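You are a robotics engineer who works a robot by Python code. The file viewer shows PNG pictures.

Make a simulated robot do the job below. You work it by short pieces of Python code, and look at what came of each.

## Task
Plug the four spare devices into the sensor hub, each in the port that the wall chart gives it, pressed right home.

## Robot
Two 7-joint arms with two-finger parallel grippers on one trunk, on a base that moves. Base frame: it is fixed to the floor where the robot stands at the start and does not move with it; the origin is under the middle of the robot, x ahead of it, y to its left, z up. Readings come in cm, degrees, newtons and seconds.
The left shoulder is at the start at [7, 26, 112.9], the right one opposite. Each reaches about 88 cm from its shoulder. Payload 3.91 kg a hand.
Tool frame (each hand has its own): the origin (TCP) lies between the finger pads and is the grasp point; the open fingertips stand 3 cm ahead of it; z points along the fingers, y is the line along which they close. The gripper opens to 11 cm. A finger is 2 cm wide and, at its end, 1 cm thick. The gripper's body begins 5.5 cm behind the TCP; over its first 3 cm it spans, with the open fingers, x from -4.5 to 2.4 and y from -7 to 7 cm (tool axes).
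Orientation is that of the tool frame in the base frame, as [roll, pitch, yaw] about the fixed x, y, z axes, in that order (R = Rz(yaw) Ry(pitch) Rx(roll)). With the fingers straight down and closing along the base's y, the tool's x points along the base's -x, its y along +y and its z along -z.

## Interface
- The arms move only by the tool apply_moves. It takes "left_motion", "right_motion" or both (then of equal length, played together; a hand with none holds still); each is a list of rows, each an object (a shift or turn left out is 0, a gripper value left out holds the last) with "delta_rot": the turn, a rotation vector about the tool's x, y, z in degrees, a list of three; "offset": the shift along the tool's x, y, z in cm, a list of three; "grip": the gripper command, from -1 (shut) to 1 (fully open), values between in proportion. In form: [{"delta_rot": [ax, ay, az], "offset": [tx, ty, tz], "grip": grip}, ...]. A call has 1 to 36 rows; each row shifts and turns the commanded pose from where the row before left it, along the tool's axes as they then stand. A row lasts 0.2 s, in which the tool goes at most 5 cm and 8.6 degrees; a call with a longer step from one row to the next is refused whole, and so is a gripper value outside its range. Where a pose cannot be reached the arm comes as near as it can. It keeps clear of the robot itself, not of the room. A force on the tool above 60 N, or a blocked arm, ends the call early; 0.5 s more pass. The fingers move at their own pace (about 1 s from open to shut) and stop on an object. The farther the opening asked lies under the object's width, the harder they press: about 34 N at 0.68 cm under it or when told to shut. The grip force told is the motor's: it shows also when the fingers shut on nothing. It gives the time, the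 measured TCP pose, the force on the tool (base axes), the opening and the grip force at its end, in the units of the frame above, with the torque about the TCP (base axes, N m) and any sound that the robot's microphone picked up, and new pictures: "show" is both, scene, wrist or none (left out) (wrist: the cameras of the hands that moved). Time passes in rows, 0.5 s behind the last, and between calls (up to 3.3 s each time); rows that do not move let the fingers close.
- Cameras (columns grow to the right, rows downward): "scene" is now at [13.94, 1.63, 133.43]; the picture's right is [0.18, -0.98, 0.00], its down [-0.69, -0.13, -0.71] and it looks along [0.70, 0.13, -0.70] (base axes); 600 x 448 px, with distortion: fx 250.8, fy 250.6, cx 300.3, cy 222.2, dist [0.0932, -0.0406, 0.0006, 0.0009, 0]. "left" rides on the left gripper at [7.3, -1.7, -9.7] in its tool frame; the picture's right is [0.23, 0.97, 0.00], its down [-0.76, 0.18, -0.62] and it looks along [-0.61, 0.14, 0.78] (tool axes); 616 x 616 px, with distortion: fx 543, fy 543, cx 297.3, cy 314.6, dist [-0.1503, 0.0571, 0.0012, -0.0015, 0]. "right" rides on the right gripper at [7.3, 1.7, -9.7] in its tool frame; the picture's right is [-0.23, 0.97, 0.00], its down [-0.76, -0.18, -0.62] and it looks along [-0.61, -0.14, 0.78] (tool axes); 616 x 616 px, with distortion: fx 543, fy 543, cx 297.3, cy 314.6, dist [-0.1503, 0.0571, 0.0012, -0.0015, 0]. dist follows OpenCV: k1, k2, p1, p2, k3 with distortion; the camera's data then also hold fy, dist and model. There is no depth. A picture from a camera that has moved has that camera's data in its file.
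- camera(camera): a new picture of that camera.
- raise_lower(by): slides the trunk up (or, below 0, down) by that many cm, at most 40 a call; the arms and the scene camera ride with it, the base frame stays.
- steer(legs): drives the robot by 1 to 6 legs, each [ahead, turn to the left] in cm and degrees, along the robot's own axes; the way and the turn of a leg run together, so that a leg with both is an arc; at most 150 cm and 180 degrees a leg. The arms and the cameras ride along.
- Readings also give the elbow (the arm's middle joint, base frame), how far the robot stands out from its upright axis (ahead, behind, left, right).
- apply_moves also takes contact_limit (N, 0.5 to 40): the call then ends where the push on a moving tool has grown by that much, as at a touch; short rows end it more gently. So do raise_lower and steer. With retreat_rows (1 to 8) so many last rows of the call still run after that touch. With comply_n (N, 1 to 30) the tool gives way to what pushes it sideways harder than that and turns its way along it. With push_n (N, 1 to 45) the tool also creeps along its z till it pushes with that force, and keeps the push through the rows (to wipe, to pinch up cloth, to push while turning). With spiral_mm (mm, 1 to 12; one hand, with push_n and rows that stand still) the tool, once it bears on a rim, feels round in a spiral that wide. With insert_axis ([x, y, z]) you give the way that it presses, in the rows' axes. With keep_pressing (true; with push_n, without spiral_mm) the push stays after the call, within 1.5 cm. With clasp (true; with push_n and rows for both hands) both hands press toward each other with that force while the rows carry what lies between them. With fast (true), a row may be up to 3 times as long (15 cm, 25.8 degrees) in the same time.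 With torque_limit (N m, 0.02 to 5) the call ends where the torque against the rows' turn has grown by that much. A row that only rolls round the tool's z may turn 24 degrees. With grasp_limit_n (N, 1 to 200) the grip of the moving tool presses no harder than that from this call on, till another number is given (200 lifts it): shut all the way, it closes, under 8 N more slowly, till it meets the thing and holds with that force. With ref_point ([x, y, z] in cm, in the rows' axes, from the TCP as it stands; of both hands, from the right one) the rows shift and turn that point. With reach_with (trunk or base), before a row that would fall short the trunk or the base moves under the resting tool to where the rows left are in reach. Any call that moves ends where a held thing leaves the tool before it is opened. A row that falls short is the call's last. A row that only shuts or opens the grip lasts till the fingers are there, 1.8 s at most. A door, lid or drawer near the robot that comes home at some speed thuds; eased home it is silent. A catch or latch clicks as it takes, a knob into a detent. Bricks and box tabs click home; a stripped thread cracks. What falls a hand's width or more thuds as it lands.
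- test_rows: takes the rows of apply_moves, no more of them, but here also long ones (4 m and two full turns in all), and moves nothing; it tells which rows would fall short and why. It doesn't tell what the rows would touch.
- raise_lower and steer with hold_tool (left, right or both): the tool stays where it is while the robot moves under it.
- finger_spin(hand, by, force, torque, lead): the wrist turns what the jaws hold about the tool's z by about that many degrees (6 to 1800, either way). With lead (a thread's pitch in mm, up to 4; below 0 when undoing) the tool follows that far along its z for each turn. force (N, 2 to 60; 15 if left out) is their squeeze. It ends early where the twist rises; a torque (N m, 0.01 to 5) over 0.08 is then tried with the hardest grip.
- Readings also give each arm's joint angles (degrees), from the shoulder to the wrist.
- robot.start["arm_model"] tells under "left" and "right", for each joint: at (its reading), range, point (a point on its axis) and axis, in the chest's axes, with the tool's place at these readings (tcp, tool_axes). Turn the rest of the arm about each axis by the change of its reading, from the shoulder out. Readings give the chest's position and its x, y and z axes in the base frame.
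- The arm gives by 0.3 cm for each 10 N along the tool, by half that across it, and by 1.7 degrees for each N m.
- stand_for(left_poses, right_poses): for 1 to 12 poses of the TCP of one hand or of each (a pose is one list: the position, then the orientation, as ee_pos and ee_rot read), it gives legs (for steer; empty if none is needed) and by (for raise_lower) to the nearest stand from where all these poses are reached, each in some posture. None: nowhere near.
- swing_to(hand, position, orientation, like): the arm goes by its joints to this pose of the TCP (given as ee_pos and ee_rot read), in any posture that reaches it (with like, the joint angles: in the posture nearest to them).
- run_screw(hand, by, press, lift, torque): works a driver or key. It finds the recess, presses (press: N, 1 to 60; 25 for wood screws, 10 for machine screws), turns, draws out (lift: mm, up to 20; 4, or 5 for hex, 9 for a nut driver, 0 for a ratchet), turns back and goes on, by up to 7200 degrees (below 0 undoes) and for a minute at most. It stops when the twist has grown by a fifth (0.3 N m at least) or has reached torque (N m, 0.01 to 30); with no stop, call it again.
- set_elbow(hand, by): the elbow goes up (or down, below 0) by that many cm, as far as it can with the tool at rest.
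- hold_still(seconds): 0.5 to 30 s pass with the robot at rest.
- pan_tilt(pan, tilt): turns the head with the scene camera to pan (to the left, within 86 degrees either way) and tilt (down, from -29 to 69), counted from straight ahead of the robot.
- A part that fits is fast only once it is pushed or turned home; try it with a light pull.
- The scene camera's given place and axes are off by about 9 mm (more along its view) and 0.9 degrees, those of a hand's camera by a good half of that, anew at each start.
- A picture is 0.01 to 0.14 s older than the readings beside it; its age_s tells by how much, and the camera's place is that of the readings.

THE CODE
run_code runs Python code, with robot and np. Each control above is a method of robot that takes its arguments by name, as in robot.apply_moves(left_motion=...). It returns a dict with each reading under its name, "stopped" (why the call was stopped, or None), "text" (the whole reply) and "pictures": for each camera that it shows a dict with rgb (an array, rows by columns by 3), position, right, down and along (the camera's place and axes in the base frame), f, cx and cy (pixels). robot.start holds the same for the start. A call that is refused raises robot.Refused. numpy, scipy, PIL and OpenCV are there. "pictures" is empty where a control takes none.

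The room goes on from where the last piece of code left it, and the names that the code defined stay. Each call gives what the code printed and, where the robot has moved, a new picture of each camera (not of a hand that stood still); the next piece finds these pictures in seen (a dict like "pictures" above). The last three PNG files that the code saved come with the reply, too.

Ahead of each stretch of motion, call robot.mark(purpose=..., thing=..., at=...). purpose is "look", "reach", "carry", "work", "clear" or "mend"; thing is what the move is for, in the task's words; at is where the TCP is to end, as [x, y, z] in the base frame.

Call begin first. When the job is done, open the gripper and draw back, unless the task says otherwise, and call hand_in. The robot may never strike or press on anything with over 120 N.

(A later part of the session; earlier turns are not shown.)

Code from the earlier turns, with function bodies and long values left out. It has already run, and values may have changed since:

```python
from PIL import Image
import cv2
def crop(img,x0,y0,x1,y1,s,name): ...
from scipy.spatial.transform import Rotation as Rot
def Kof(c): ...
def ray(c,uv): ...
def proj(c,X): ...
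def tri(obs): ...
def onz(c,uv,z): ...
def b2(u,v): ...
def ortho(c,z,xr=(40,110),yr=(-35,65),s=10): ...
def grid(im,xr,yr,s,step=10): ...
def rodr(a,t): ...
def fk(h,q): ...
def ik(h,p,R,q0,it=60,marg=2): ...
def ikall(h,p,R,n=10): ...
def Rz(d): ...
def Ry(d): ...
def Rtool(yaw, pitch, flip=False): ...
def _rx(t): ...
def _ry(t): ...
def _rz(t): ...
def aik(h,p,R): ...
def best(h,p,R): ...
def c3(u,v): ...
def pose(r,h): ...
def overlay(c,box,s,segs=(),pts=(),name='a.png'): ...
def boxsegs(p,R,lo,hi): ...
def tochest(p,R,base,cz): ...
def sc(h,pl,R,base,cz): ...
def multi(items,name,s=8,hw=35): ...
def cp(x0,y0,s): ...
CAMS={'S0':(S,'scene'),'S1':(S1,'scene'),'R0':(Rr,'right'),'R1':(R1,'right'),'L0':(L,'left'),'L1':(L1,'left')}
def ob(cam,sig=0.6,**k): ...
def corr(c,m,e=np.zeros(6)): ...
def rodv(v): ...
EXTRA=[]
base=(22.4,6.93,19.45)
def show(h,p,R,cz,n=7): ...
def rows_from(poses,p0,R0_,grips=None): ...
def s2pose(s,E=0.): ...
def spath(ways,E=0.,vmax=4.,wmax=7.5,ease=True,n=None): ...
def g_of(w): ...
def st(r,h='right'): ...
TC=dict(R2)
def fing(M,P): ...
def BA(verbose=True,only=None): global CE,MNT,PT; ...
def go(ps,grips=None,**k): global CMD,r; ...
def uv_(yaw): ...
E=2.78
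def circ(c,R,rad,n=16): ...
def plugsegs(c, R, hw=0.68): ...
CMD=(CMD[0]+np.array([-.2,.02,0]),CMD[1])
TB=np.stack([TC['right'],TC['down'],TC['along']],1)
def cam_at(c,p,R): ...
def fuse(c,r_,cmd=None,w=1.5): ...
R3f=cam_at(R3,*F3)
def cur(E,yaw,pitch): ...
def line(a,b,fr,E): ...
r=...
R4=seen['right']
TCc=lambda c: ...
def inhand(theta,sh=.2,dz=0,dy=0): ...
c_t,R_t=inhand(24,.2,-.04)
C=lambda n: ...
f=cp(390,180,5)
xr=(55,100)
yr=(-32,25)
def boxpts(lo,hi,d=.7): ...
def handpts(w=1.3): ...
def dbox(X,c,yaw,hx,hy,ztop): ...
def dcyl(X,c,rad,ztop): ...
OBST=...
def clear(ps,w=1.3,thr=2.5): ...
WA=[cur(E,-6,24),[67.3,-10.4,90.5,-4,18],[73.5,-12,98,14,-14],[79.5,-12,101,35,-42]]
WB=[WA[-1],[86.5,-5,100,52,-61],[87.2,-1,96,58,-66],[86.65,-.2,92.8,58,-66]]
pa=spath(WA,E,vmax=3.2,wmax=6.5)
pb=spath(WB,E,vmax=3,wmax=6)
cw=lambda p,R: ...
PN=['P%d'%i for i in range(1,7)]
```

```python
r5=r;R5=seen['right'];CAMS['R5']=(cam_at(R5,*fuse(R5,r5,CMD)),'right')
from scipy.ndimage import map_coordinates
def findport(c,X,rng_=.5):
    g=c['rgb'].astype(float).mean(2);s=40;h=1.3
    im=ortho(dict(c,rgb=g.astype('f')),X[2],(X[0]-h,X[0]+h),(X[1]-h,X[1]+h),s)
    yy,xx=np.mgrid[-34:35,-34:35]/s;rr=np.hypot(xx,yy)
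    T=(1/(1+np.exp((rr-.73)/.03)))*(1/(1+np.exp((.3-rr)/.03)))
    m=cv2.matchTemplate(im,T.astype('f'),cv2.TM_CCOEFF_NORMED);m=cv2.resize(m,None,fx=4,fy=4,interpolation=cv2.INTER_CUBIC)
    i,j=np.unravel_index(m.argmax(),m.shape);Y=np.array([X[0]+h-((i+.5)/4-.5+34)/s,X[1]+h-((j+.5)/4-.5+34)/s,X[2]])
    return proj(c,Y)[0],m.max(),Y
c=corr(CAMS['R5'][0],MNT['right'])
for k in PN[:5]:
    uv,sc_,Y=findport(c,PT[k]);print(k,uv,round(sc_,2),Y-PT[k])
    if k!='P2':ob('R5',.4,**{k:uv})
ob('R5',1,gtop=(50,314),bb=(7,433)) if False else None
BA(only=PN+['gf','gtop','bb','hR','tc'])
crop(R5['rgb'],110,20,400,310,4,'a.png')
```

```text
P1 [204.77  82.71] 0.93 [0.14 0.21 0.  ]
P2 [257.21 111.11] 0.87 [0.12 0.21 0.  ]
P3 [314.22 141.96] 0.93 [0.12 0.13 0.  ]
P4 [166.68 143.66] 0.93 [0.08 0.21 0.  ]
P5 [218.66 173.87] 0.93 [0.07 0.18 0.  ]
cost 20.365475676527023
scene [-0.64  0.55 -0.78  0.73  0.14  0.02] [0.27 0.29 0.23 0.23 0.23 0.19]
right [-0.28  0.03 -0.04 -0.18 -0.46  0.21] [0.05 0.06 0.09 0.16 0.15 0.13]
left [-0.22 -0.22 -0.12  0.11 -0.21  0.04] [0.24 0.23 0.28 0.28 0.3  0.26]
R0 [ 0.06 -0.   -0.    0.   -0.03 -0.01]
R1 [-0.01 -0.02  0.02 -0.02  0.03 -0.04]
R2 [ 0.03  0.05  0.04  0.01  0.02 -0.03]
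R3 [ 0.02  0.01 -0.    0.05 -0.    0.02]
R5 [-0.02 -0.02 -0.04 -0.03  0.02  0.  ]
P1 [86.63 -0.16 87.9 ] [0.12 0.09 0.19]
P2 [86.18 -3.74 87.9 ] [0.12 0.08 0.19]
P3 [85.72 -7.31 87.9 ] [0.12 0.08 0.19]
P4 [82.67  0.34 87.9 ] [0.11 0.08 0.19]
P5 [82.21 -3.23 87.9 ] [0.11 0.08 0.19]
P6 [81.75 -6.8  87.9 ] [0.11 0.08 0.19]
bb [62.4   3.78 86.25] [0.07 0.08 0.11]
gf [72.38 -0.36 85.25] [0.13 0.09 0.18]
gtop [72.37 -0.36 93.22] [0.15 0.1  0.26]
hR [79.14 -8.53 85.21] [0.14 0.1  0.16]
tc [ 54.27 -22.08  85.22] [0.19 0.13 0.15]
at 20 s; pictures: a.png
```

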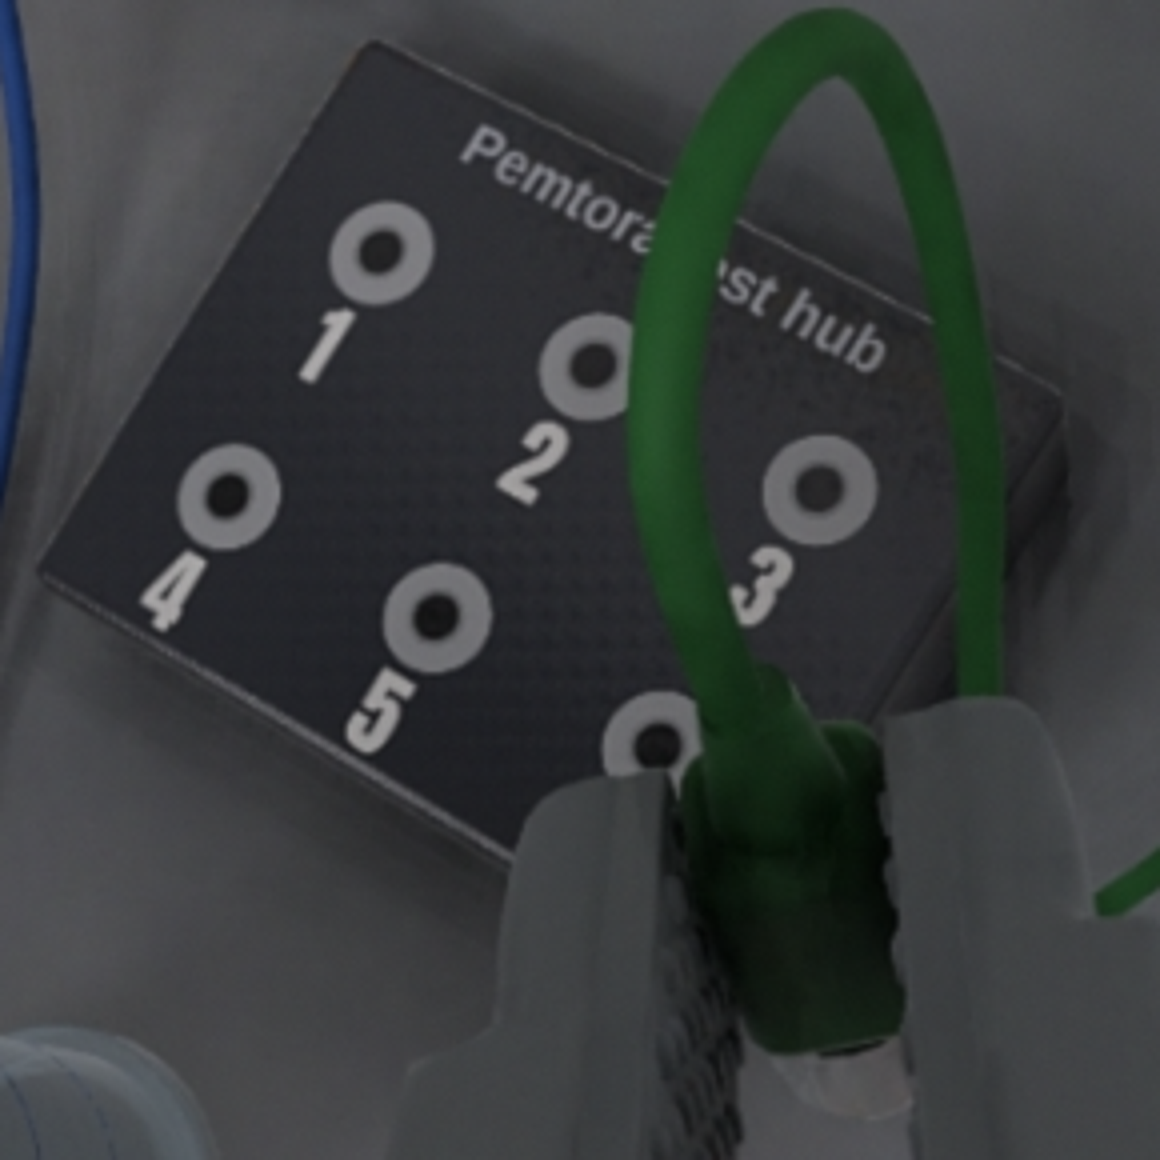

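```python
TIP=3.1  # grip point to pin tip
WB=[cur(E,35,-42),[86.8,-5.5,100.5,52,-61],[87.6,-.6,96.5,58,-66],[86.63,-.16,87.9+TIP+1.7,58,-66]]
pb=spath(WB,E,vmax=2.8,wmax=6)
print(clear(pb))
go(pb)
```

```text
{}
t 22.4 stopped None pos [85.24 -2.21 93.92] dp [-0.04  0.1   0.09] dr [0.13 0.02 0.08] F [0.1, 0.4, -0.3] T [0.02, 0.02, 0.0] w 1.29 33.7 
 q [64.0, 57.8, -117.4, 97.8, 24.4, -4.4, -109.2] elbow [66.04, -37.39, 122.07] chest [22.16, 6.85, 133.05]
at 22 s; pictures: scene, right
```

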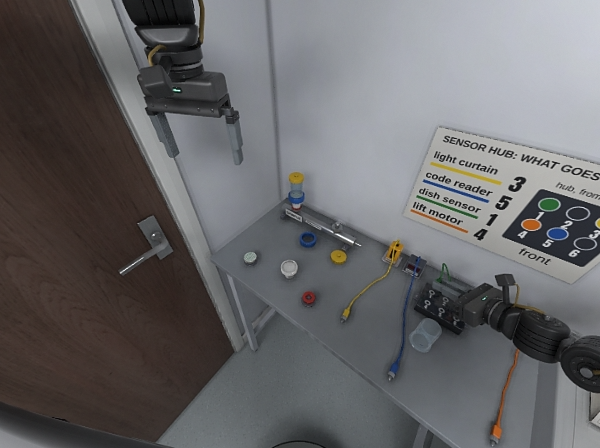

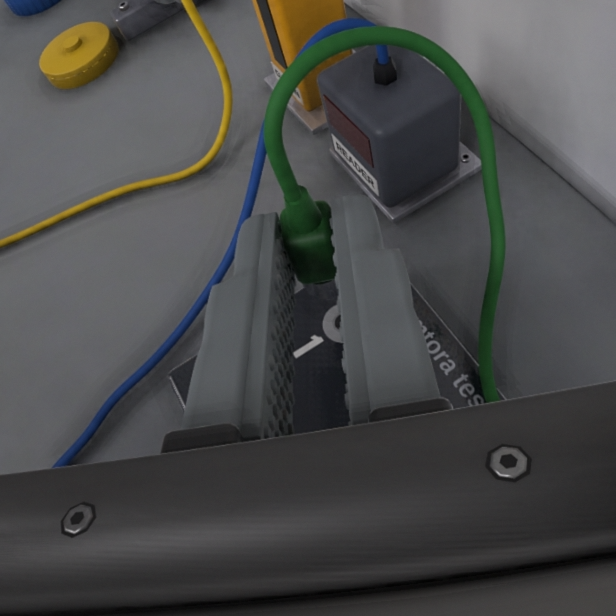

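```python
r6=r;R6=seen['right'];S6=seen['scene'];F6=fuse(R6,r6,CMD);CAMS['R6']=(cam_at(R6,*F6),'right');print(F6[0]-CMD[0])
c=corr(CAMS['R6'][0],MNT['right'])
def portsegs(X):
    Rr_=np.array([[0,0,1],[1,0,0],[0,1,0.]]).T
    return circ(X,Rr_,.73,24)+circ(X,Rr_,.3,12)
def heldsegs(F,c_t,R_t): return plugsegs(F[0]+F[1]@c_t,F[1]@R_t,.65)
overlay(c,(260,180,380,370),6,heldsegs(F6,c_t,R_t)+portsegs(PT['P1']),[],'a.png')
crop(R6['rgb'],260,180,380,370,6,'b.png')
cs=corr(S6,MNT['scene'])
overlay(cs,(410,255,490,340),12,heldsegs(F6,c_t,R_t)[-34:]+sum([portsegs(PT[k]) for k in PN],[]),[],'c.png')
print('tip',F6[0]+F6[1]@(c_t-2.9*R_t[:,0]),'axis',F6[1]@R_t[:,0])
```

```text
[-0.    0.09  0.07]
tip [86.64 -0.03 89.67] axis [ 0. -0.  1.]
at 22 s; pictures: a.png, b.png, c.png
```

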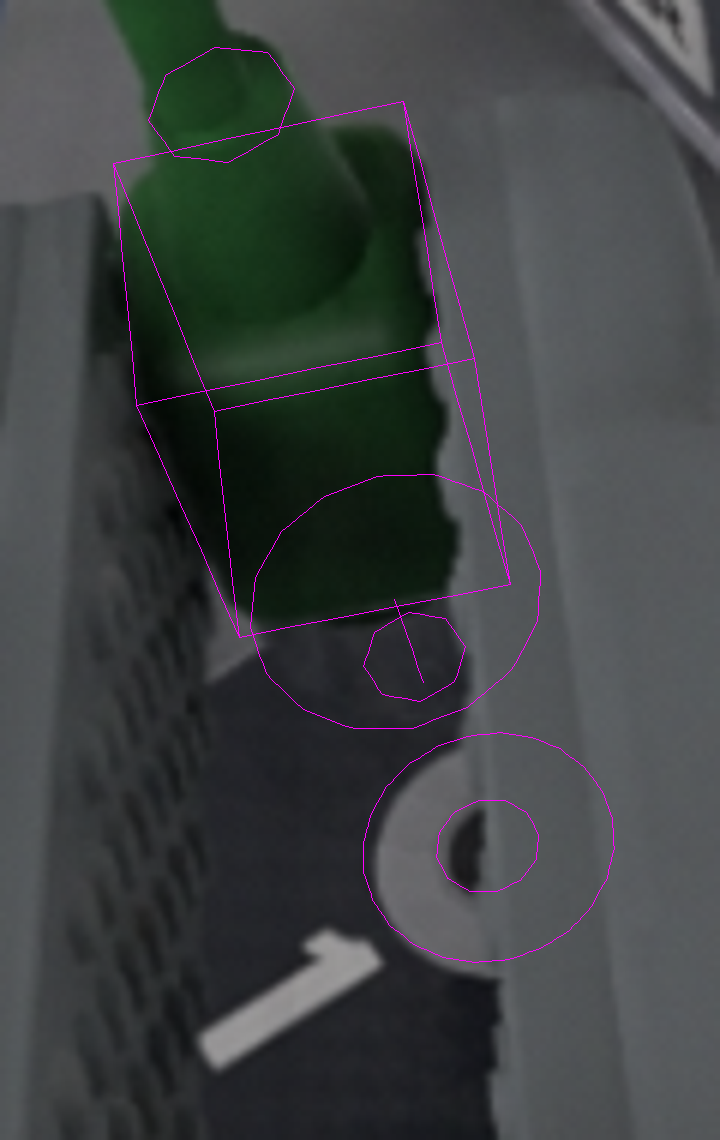

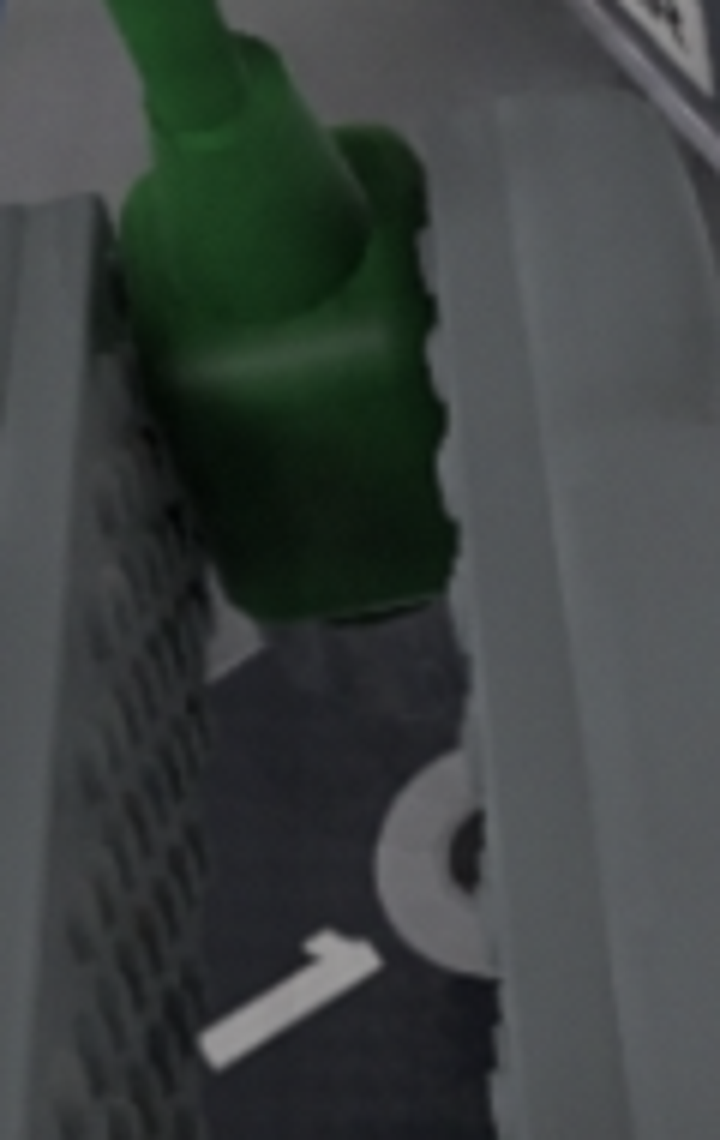

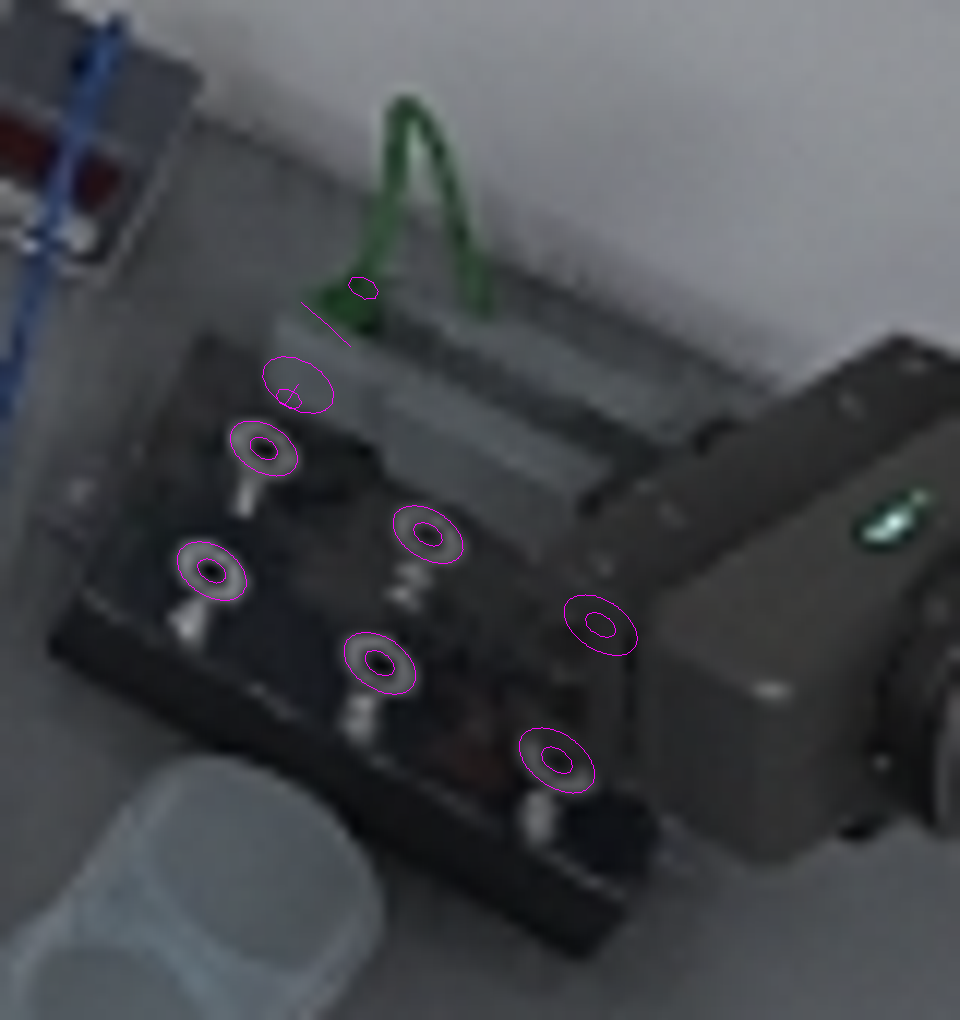

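```python
robot.mark(purpose='work',thing='plug of the dish sensor (green) into port 1',at=s2pose([86.64,-.38,90.0,58,-66],E)[0].tolist())
s=np.array(cur(E,58,-66));print(s)
def down(s,dxy,dzs,fr):
    return [s2pose(s+np.array([dxy[0]*f,dxy[1]*f,-dz,0,0]),E) for dz,f in zip(dzs,fr)]
dzs=[.4,.85,1.25,1.5,1.7,1.85,2.0,2.15,2.3,2.45,2.6,2.75,2.9]
ps=down(s,(.01,-.22),dzs,[.35,.7,1]+[1]*10)
go(ps,contact_limit=6);print(r['text'])
```

```text
[ 86.63  -0.16  92.7   58.   -66.  ]
t 25.1 stopped stopped in row 11 (right hand): the force on the tool changed by as much as was asked; the commanded pose now lies on the row's line, as far along as the tool got pos [85.35 -2.48 91.8 ] dp [0.06 0.05 0.87] dr [ 0.57 -0.03  0.44] F [0.4, 1.3, -1.6] T [0.05, 0.03, -0.01] w 1.29 33.6 
 q [62.1, 55.9, -119.0, 93.8, 27.9, -2.3, -108.6] elbow [66.21, -36.75, 120.89] chest [22.15, 6.88, 133.05]
time: 25.1
left_ee_pos: [60.97, 47.95, 133.21]
left_ee_rot: [-179.9, 0.1, -160.5]
left_force: [0.7, 0.9, -0.1]
left_torque: [-0.02, -0.01, -0.03]
left_width: 11.01
left_finger_force: 0.1
left_joint angles: [138.4, 28.3, -118.1, 97.6, -83.5, 40.8, 150.9]
left_elbow: [37.51, 56.63, 158.13]
right_ee_pos: [85.35, -2.48, 91.8]
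right_ee_rot: [-179.3, -66.5, 57.8]
right_force: [0.4, 1.3, -1.6]
right_torque: [0.05, 0.03, -0.01]
right_width: 1.29
right_finger_force: 33.6
right_joint angles: [62.1, 55.9, -119.0, 93.8, 27.9, -2.3, -108.6]
right_elbow: [66.21, -36.75, 120.89]
right joints allow a turn about the tool's z of: [300.0, -70.0]
trunk travel left (down, up): [-84.1, 9.9]
robot x, y, heading: [22.14, 7.12, 19.5]
stands out: [59.9, 28.4, 49.5, 63.7]
chest position: [22.15, 6.88, 133.05]
chest axes: [[0.9428, 0.3333, -0.0001], [-0.3333, 0.9428, -0.0001], [0.0, 0.0001, 1.0]]
head pan, tilt: [10.3, 44.7]
stopped in row 11 (right hand): the force on the tool changed by as much as was asked; the commanded pose now lies on the row's line, as far along as the tool got
at 25 s; pictures: scene, right
```

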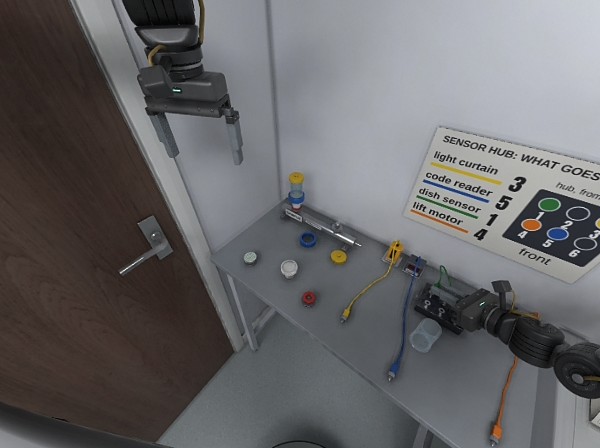

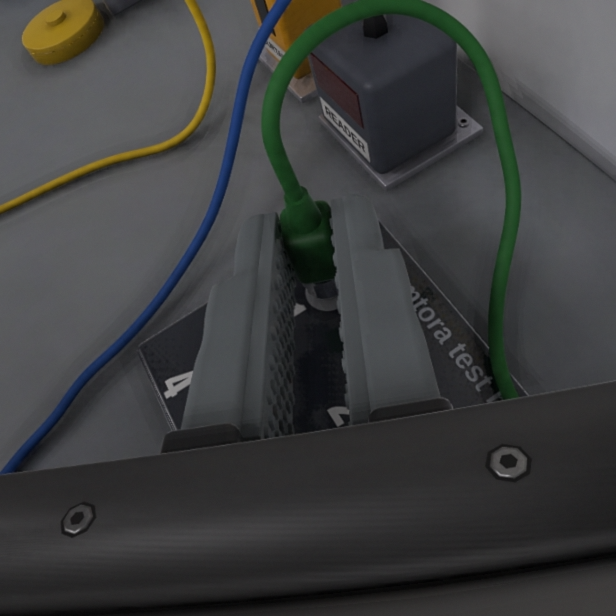

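```python
r7=r;R7=seen['right'];F7_=fuse(R7,r7);print(F7_[0],Rot.from_matrix(F7_[1]@CMD[1].T).as_rotvec(degrees=True))
c=corr(cam_at(R7,*F7_),MNT['right'])
P1e=np.array([86.65,-.27,87.9])
overlay(c,(270,230,370,340),8,heldsegs(F7_,c_t,R_t)+portsegs(P1e),[],'a.png')
im=np.clip(R7['rgb'].astype(float)*1.8,0,255).astype('uint8');crop(im,270,230,370,340,8,'b.png')
print('tip',F7_[0]+F7_[1]@(c_t-2.9*R_t[:,0]))
```

```text
[85.36 -2.4  91.83] [ 0.47 -0.02  0.37]
tip [86.72 -0.17 87.62]
at 25 s; pictures: a.png, b.png
```

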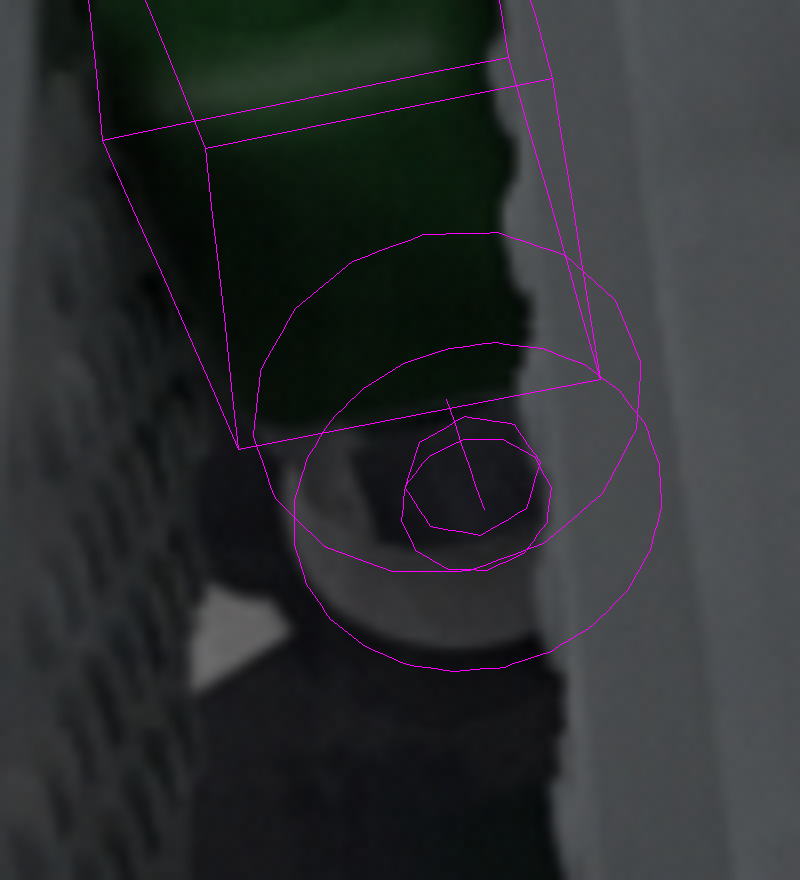

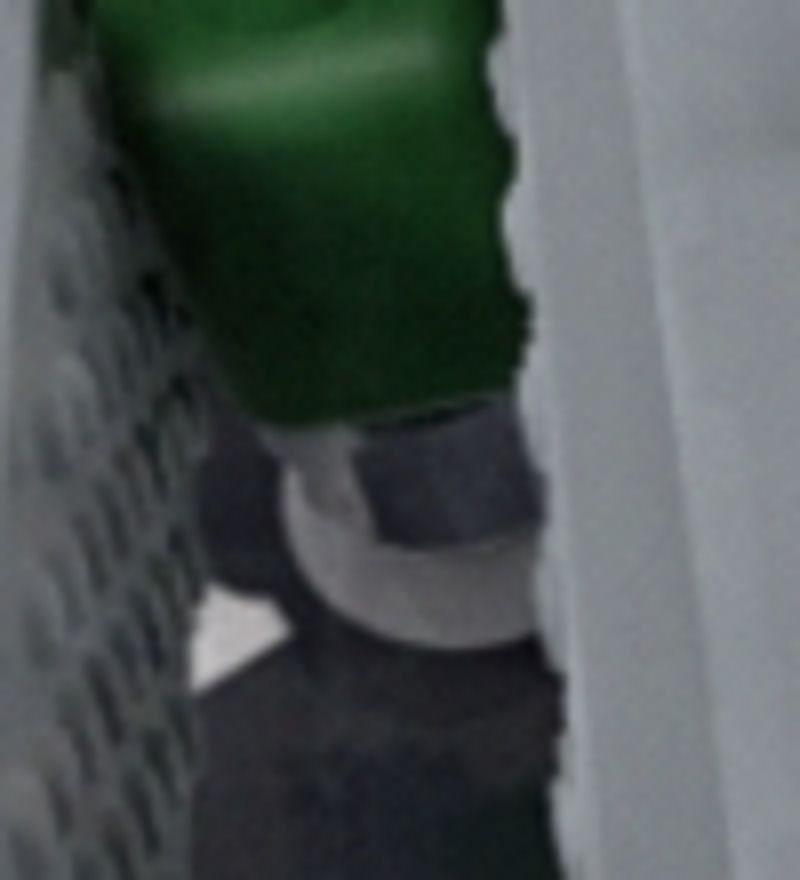

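```python
ax=(-R_t[:,0]).tolist()
r=robot.apply_moves(right_motion=[{}]*8,push_n=25,insert_axis=ax)
st(r);print(r['text'][r['text'].find('head pan'):])
```

```text
t 26.8 stopped None pos [85.28 -2.62 91.28] dp [-0.01 -0.09  0.35] dr [ 1.41 -1.14  0.15] F [-3.2, -2.7, 24.1] T [0.33, -0.15, 0.01] w 1.29 33.4 
 q [60.1, 54.8, -118.4, 91.4, 30.1, -1.0, -109.0] elbow [66.37, -36.12, 119.97] chest [21.75, 6.97, 133.04]
head pan, tilt: [10.3, 44.7]
heard: snap
at 27 s; pictures: scene, right, left
```

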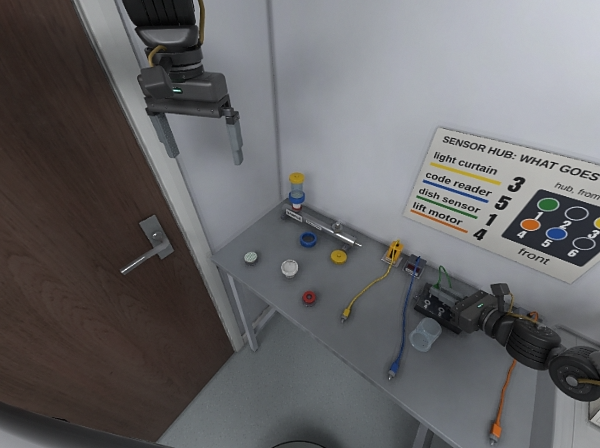

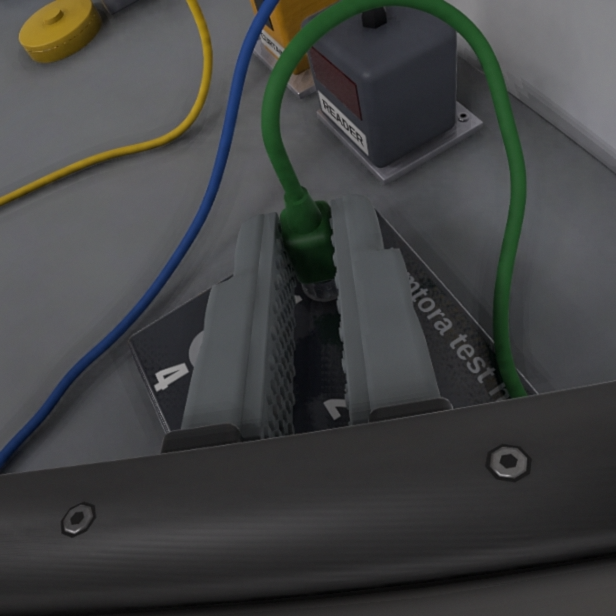

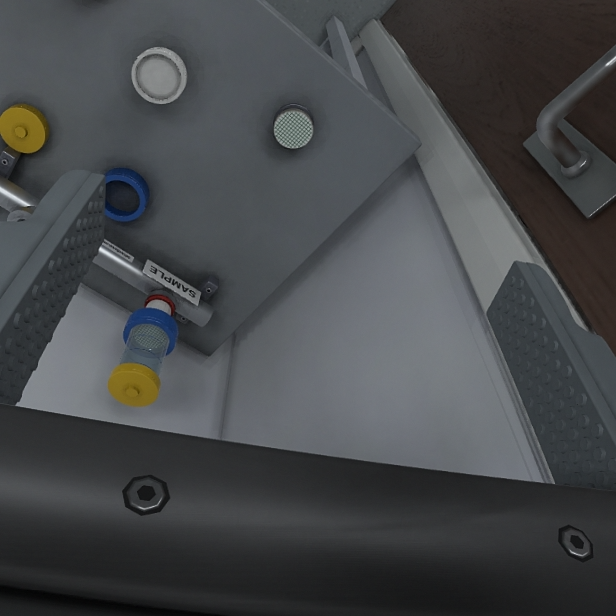

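```python
r8=r;R8=seen['right']
def bright(c,g=1.8): return np.clip(c['rgb'].astype(float)*g,0,255).astype('uint8')
crop(bright(R8),270,230,370,340,8,'a.png')
F8=fuse(R8,r8);print('tip',F8[0]+F8[1]@(c_t-2.9*R_t[:,0]))
r=robot.hold_still(seconds=.5);st(r)
```

```text
tip [86.68 -0.2  87.13]
t 27.3 stopped None pos [85.28 -2.62 91.28] dp [-0.01 -0.09  0.35] dr [ 1.43 -1.11  0.24] F [-3.6, -2.6, 24.4] T [0.32, -0.14, 0.05] w 1.29 34.0 
 q [60.1, 54.8, -118.4, 91.4, 30.1, -1.0, -109.0] elbow [66.37, -36.12, 119.97] chest [21.75, 6.97, 133.03]
at 27 s; pictures: scene, a.png
```

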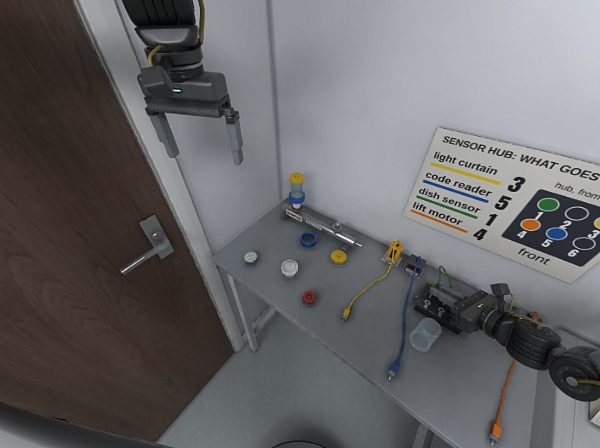

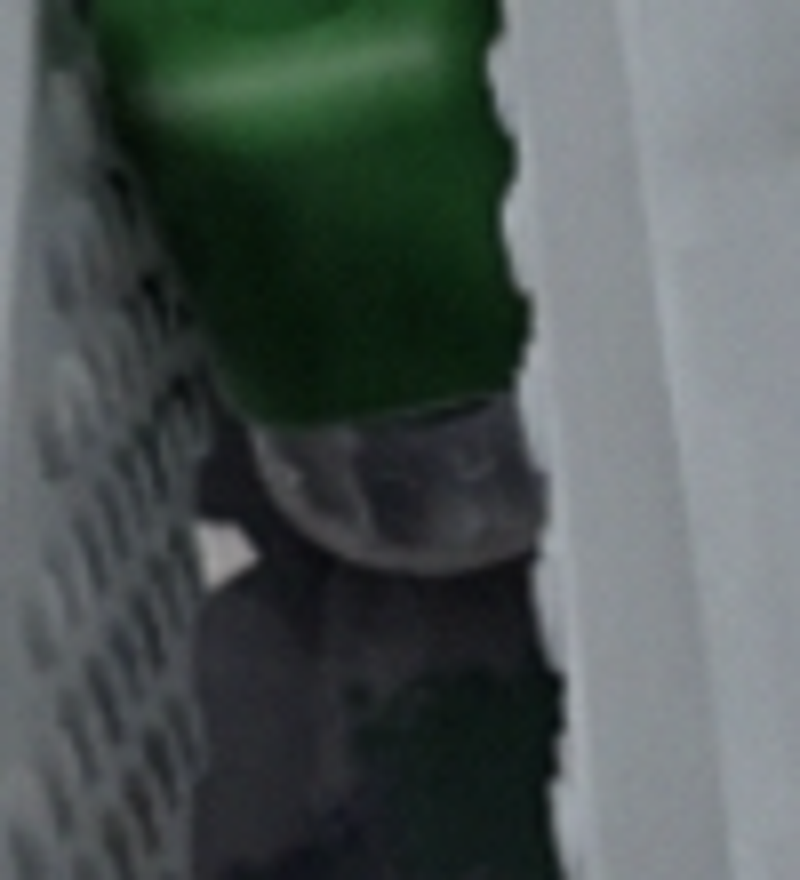

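```python
up=R_t[:,0]
r=robot.apply_moves(right_motion=[{'offset':(up*.2).tolist()}]*3+[{}]*2);st(r);print(r['text'][r['text'].find('head pan'):])
```

```text
t 28.4 stopped None pos [85.31 -2.6  91.31] dp [ 0.02 -0.07  0.38] dr [ 0.93 -0.58  0.3 ] F [-1.7, -0.9, 13.7] T [0.2, -0.09, 0.02] w 1.29 34.3 
 q [60.5, 55.2, -118.2, 92.1, 29.1, -1.4, -108.9] elbow [66.11, -36.46, 119.8] chest [21.97, 6.99, 133.12]
head pan, tilt: [10.3, 44.7]
at 28 s; pictures: scene
```

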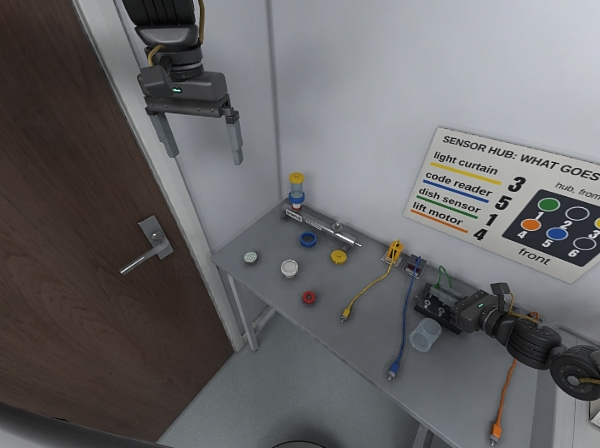

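```python
r=robot.apply_moves(right_motion=[{'offset':(up*.95/3).tolist()}]*3+[{}]*2,show='wrist');st(r);print(r['text'][r['text'].find('head pan'):])
crop(bright(r['pictures']['right']),270,230,370,340,6,'a.png')
```

```text
t 29.5 stopped None pos [85.31 -2.38 91.36] dp [0.02 0.15 0.43] dr [-0.02  0.35  0.44] F [-2.5, 1.8, -4.5] T [-0.02, 0.07, 0.06] w 1.29 33.5 
 q [61.5, 55.6, -118.3, 93.1, 27.0, -2.1, -108.6] elbow [66.28, -36.29, 120.59] chest [22.17, 6.96, 133.03]
head pan, tilt: [10.3, 44.7]
at 30 s; pictures: scene, a.png
```

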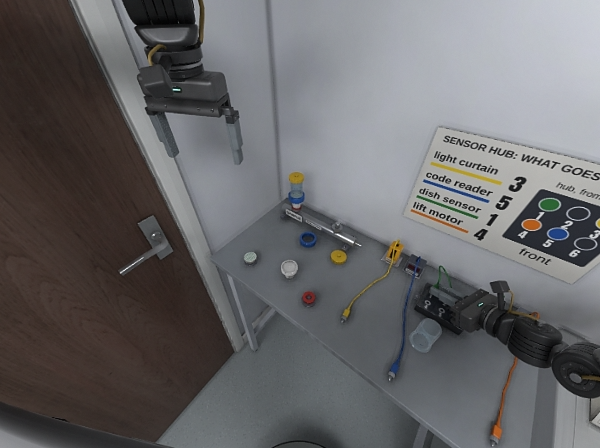

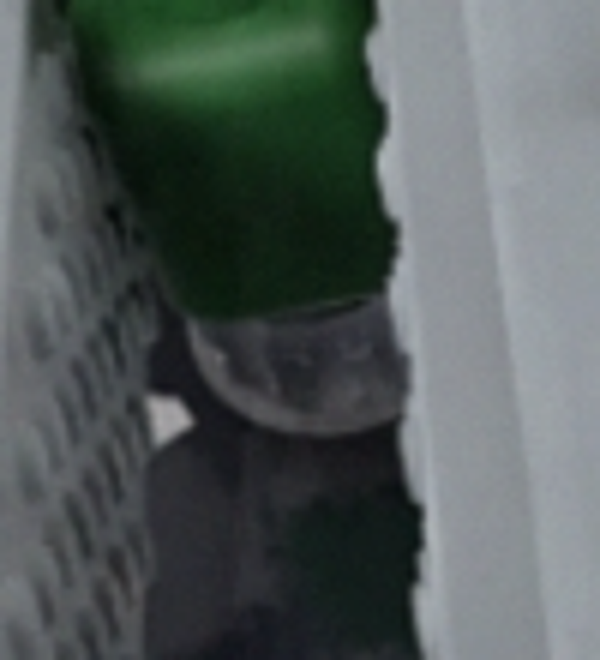

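```python
def resync(r_,c=None,dz=0):
    global CMD
    F=fuse(c,r_) if c is not None else pose(r_,'right')
    CMD=(F[0]+np.array([0,0,dz]),F[1]);return F
Fs=fuse(r['pictures']['right'],r);SEAT1=Fs;print(Fs[0],Fs[0]+Fs[1]@(c_t-2.*R_t[:,0]))
CMD=(Fs[0]+np.array([.03,-.03,.25]),Rtool(58.2,-66,1))
s=np.array(cur(E,58,-66));s[2]-=.2
zt=CMD[1][:,2]
Go=np.array([61.43,-16.8,85.62])+.2*uv_(-10.5)
rel=[s2pose(s,E)]
W=[s,s+np.r_[-zt*3.5+[0,0,.6],0,0],[78,-11,99.5,36,-42],[67.5,-16.8,96,-3,8],[*(Go+[.6,-.1,2.2]),-10.5,24]]
ps=spath(W,E,vmax=3.6,wmax=7.5)
OBST['p1']=lambda X:dcyl(X,PT['P1'],.9,92)
print(len(ps),clear(ps,2.8),robot.test_rows(right_motion=rows_from(rel+ps,*CMD))['text'])
```

```text
[85.34 -2.39 91.34] [86.67 -0.19 88.  ]
19 {('fing', 'hub'): (2.4, 0), ('fing', 'p1'): (0.6, 0), ('fing', 'table'): (2.2, 18)} every row is in reach
at 30 s; pictures: scene
```

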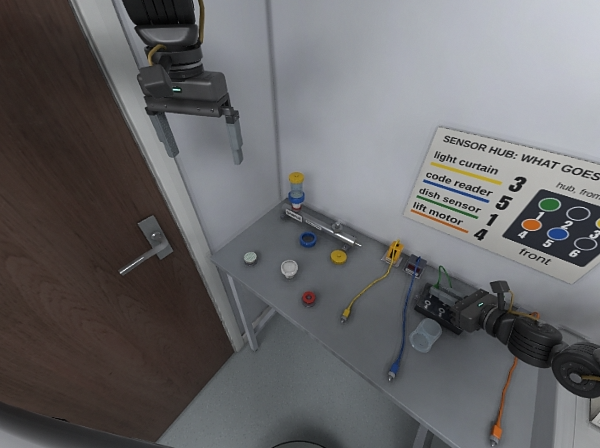

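```python
Wm=[79,-10.5,99,38,-45]
pc=spath([s,s+np.r_[-zt*3.5+[0,0,.6],0,0],Wm],E,vmax=3.2,wmax=7)
robot.mark(purpose='clear',thing='plug of the dish sensor (green)',at=pc[-1][0].tolist())
g3=g_of(2.9)
go(rel+rel+rel+pc,[None,g3,g3]+[g3]*len(pc),show='wrist')
r9=r;R9=r['pictures']['right'];F9=fuse(R9,r9);print(F9[0]-CMD[0],r['text'][r['text'].find('head pan'):])
Image.fromarray(R9['rgb']).save('a.png')
if r['stopped'] is None:
    ps=spath([Wm,[68,-16.8,96,-2,6],[*(Go+[.6,-.1,2.2]),-10.5,24]],E,vmax=3.6,wmax=7.5)
    robot.mark(purpose='reach',thing='plug of the lift motor (orange)',at=s2pose([*Go,-10.5,24],E)[0].tolist())
    go(ps)
```

```text
t 32.5 stopped None pos [ 77.41 -12.04 100.99] dp [-0.04 -0.33  0.02] dr [ 0.06 -0.08 -0.2 ] F [0.4, -0.1, -0.1] T [0.0, 0.01, 0.01] w 2.89 0.0 
 q [80.1, 77.4, -116.0, 130.3, -11.8, -37.0, -88.1] elbow [59.2, -46.06, 129.93] chest [22.16, 6.96, 133.04]
[-0.04 -0.18 -0.02] head pan, tilt: [10.3, 44.7]
t 35.8 stopped None pos [ 63.36 -17.28  90.28] dp [ 0.02 -0.14 -0.08] dr [ 0.05 -0.21  0.06] F [0.0, -0.7, -0.4] T [-0.02, -0.01, 0.0] w 2.89 0.1 
 q [83.9, 58.8, -123.8, 114.7, -58.3, 5.3, -8.7] elbow [67.77, -37.27, 128.67] chest [22.14, 7.13, 132.77]
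at 36 s; pictures: scene, right, a.png
```

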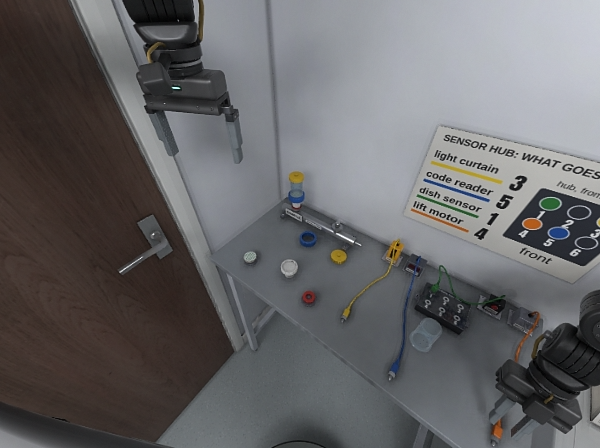

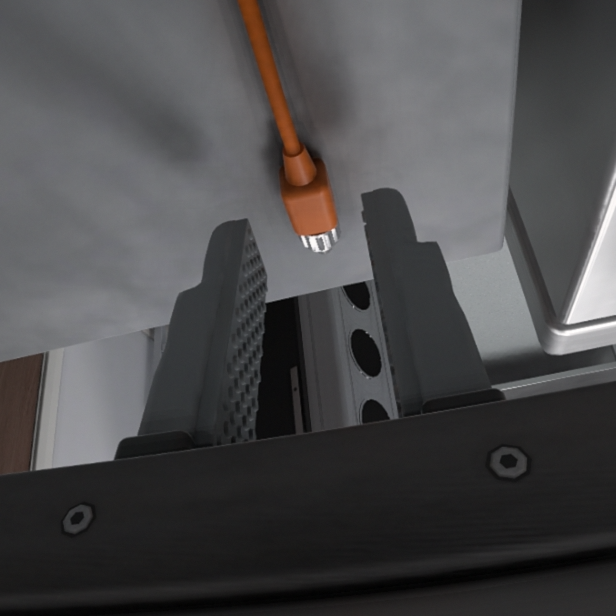

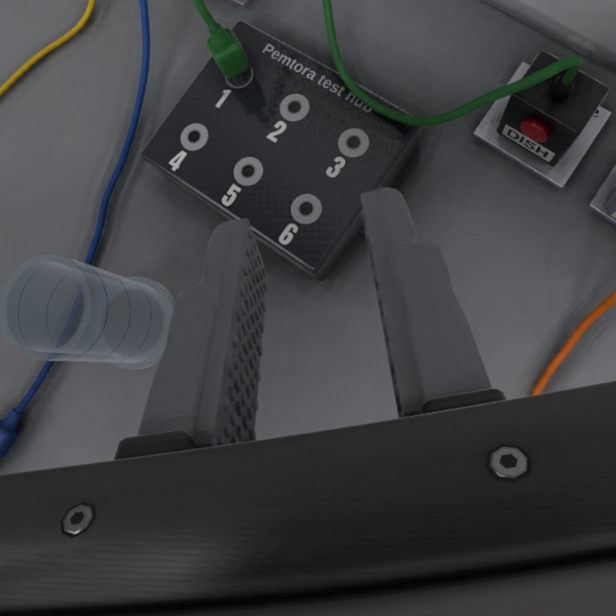

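```python
r10=r;R10=seen['right'];F10=fuse(R10,r10);print(F10[0]-CMD[0],Rot.from_matrix(F10[1]@CMD[1].T).as_rotvec(degrees=True))
CMD=(CMD[0]+((F10[0]-CMD[0])+(F9[0]-pc[-1][0]))/2,CMD[1])
CAMS['R9']=(cam_at(R9,*F9),'right')
c=corr(CAMS['R9'][0],MNT['right'])
for k in PN[1:]:
    uv,sc_,Y=findport(c,PT[k]);print(k,round(sc_,2),Y-PT[k]);ob('R9',.4,**{k:uv})
CAMS['R10']=(cam_at(R10,*fuse(R10,r10,CMD)),'right')
c=corr(CAMS['R10'][0],MNT['right'])
overlay(c,(260,120,380,270),6,plugsegs(np.array([61.43,-16.8,85.58]),Rz(-10.5),.65),[PT['ob_']],'a.png')
overlay(corr(R3f,MNT['right']),(260,120,380,270),6,plugsegs(np.array([65.32,-9.82,85.58]),Rz(-6),.65),[PT['gb']],'b.png')
Image.fromarray(np.hstack([np.array(Image.open('a.png')),np.array(Image.open('b.png'))])).save('a.png')
import os;os.remove('b.png')
print(CMD[0]+E*CMD[1][:,2])
```

```text
[ 0.  -0.1 -0. ] [ 0.08 -0.2   0.05]
P2 0.94 [ 0.08 -0.21  0.  ]
P3 0.94 [ 0.08 -0.22  0.  ]
P4 0.94 [ 0.09 -0.19  0.  ]
P5 0.94 [ 0.08 -0.19  0.  ]
P6 0.93 [ 0.07 -0.19  0.  ]
[ 62.21 -17.07  87.81]
at 36 s; pictures: a.png
```

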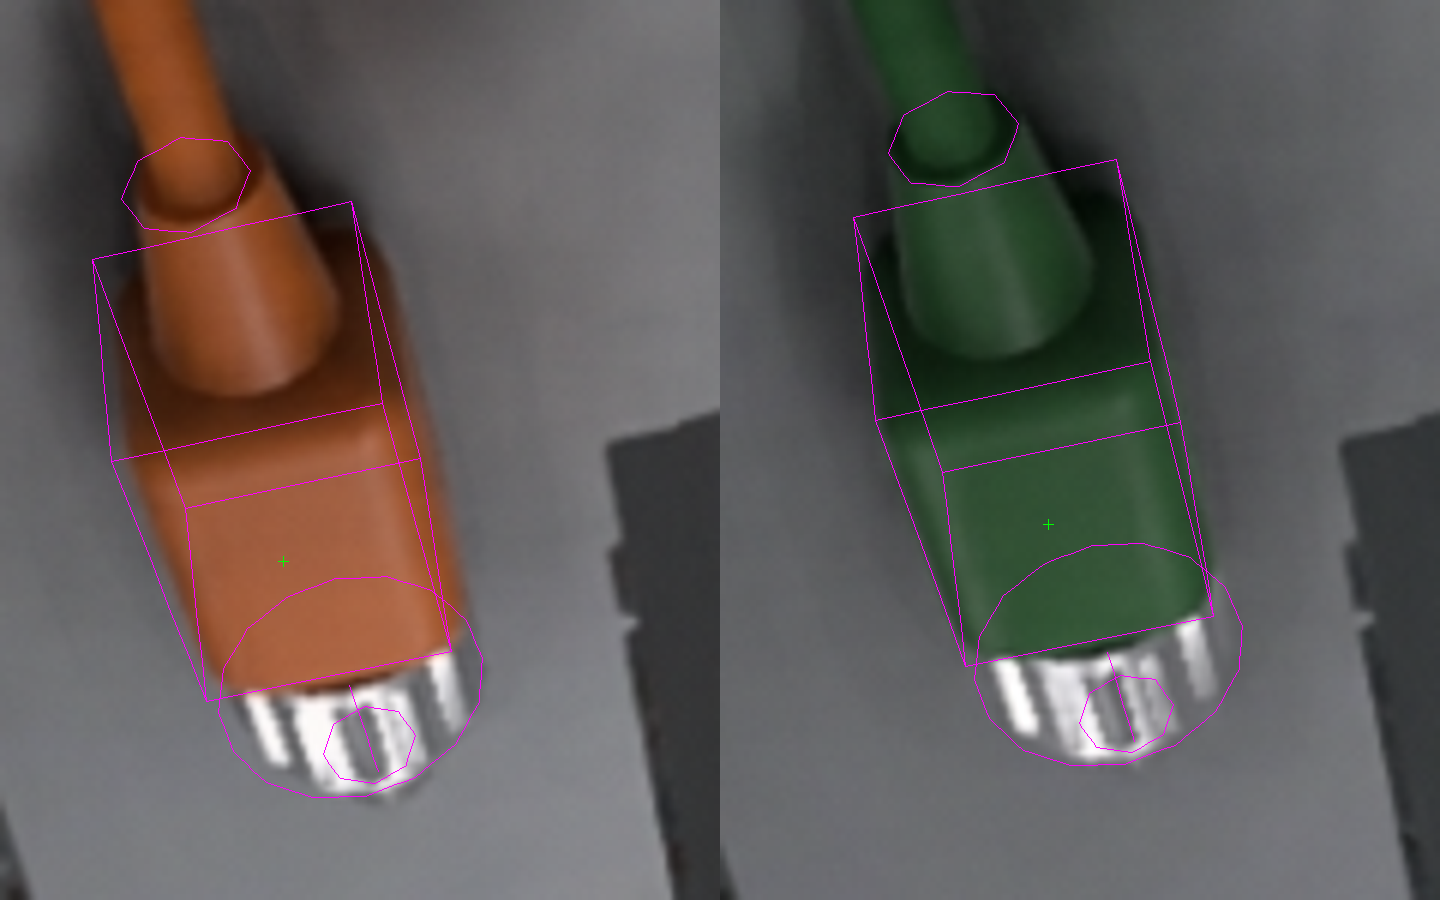

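```python
ob('R6',.6,P1=(341.2,322.8))
EXTRA.append(lambda M,P:np.r_[(P['P1']-[86.67,-.2,87.97])/[.08,.08,.12],(np.linalg.norm(P['P1']-P['P3'])-7.2)/.03])
BA(only=PN+['gf','gtop','bb','bt','yb','yt','ob_','ot'])
for a,b in (('ot','ob_'),('bt','bb'),('yt','yb')):
    d=PT[b]-PT[a];print(a,np.degrees(np.arctan2(d[1],d[0])))
OBST['garc']=lambda X:dcyl(X,(88,-1),2.5,95.5)
Gy=np.r_[PT['yb'][:2],85.62]+.2*uv_(-2)
s=cur(E,-10.5,24)
ps=spath([s,[63,-12,95,-9,21],[65,1,98.5,-6,19],[68.8,15,95,-3,22],[*(Gy+[.6,0,2.2]),-2,24]],E,vmax=4.2)
print(len(ps),clear(ps,2.9,3.5),robot.test_rows(right_motion=rows_from(ps+[s2pose([*Gy,-2,24],E)],*CMD))['text'])
```

```text
cost 22.19108668434147
scene [-0.65  0.56 -0.75  0.75  0.2   0.03] [0.27 0.28 0.22 0.22 0.22 0.18]
right [-0.26  0.01 -0.04 -0.21 -0.52  0.21] [0.04 0.06 0.07 0.14 0.14 0.12]
left [-0.25 -0.21 -0.11  0.1  -0.24  0.03] [0.25 0.23 0.27 0.27 0.3  0.26]
R0 [ 0.07  0.01 -0.    0.02 -0.04 -0.02]
R1 [-0.01 -0.02  0.02 -0.02  0.03 -0.05]
R2 [ 0.03  0.02  0.05 -0.    0.02 -0.02]
R3 [ 0.02 -0.01  0.01  0.04  0.    0.02]
R5 [-0.   -0.06 -0.03 -0.05  0.01 -0.03]
R6 [ 0.05  0.01  0.02  0.01 -0.02 -0.01]
R9 [-0.04  0.11 -0.    0.05  0.02  0.06]
R10 [-0.  0. -0.  0. -0. -0.]
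P1 [86.65 -0.22 87.92] [0.05 0.05 0.09]
P2 [86.19 -3.79 87.91] [0.05 0.05 0.09]
P3 [85.73 -7.36 87.91] [0.06 0.05 0.09]
P4 [82.68  0.29 87.92] [0.05 0.05 0.09]
P5 [82.23 -3.28 87.92] [0.05 0.05 0.09]
P6 [81.77 -6.85 87.91] [0.05 0.05 0.09]
bb [62.42  3.75 86.27] [0.06 0.07 0.1 ]
bt [59.85  4.16 85.75] [0.06 0.06 0.1 ]
gf [72.4  -0.39 85.26] [0.12 0.08 0.17]
gtop [72.39 -0.4  93.23] [0.14 0.08 0.25]
ob_ [ 61.49 -16.8   86.27] [0.08 0.08 0.1 ]
ot [ 58.94 -16.34  85.75] [0.08 0.08 0.1 ]
yb [69.3  18.56 86.28] [0.09 0.09 0.1 ]
yt [66.69 18.63 85.75] [0.09 0.09 0.11]
ot -10.293350335441147
bt -8.896869931658324
yt -1.62143911951881
13 {('fing', 'table'): (2.2, 12)} every row is in reach
at 36 s; pictures: scene
```

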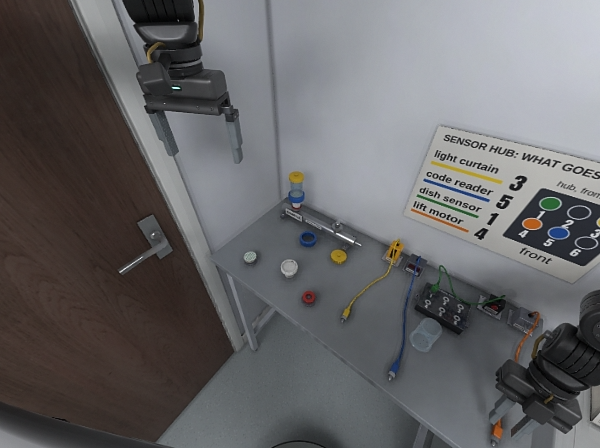

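```python
robot.mark(purpose='reach',thing='plug of the light curtain (yellow)',at=s2pose([*Gy,-2,24],E)[0].tolist())
go(ps)
def pregrasp_view(Pb,yaw,tag):
    global CMD
    c0=robot.camera(camera='right')['pictures']['right'];F=fuse(c0,r);print('fused-cmd',F[0]-CMD[0],Rot.from_matrix(F[1]@CMD[1].T).as_rotvec(degrees=True))
    F=fuse(c0,r,CMD);CMD=(F[0],CMD[1]);CAMS[tag]=(cam_at(c0,*F),'right')
    c=corr(CAMS[tag][0],MNT['right'])
    overlay(c,(250,120,390,280),6,plugsegs(np.r_[Pb[:2],85.62],Rz(yaw),.65),[Pb],'a.png')
    return c
c=pregrasp_view(PT['yb'],-2,'R11')
```

```text
t 38.9 stopped None pos [71.28 18.59 90.21] dp [ 0.05  0.08 -0.15] dr [ 0.28  0.29 -0.12] F [-0.2, 0.1, -0.3] T [0.0, 0.01, 0.03] w 2.89 0.1 
 q [81.5, 1.3, -118.9, 61.9, -62.0, 29.6, -4.7] elbow [72.18, -1.07, 126.56] chest [22.19, 7.01, 133.47]
fused-cmd [-0.01  0.14 -0.13] [ 0.27  0.3  -0.09]
at 39 s; pictures: scene, right, a.png
```

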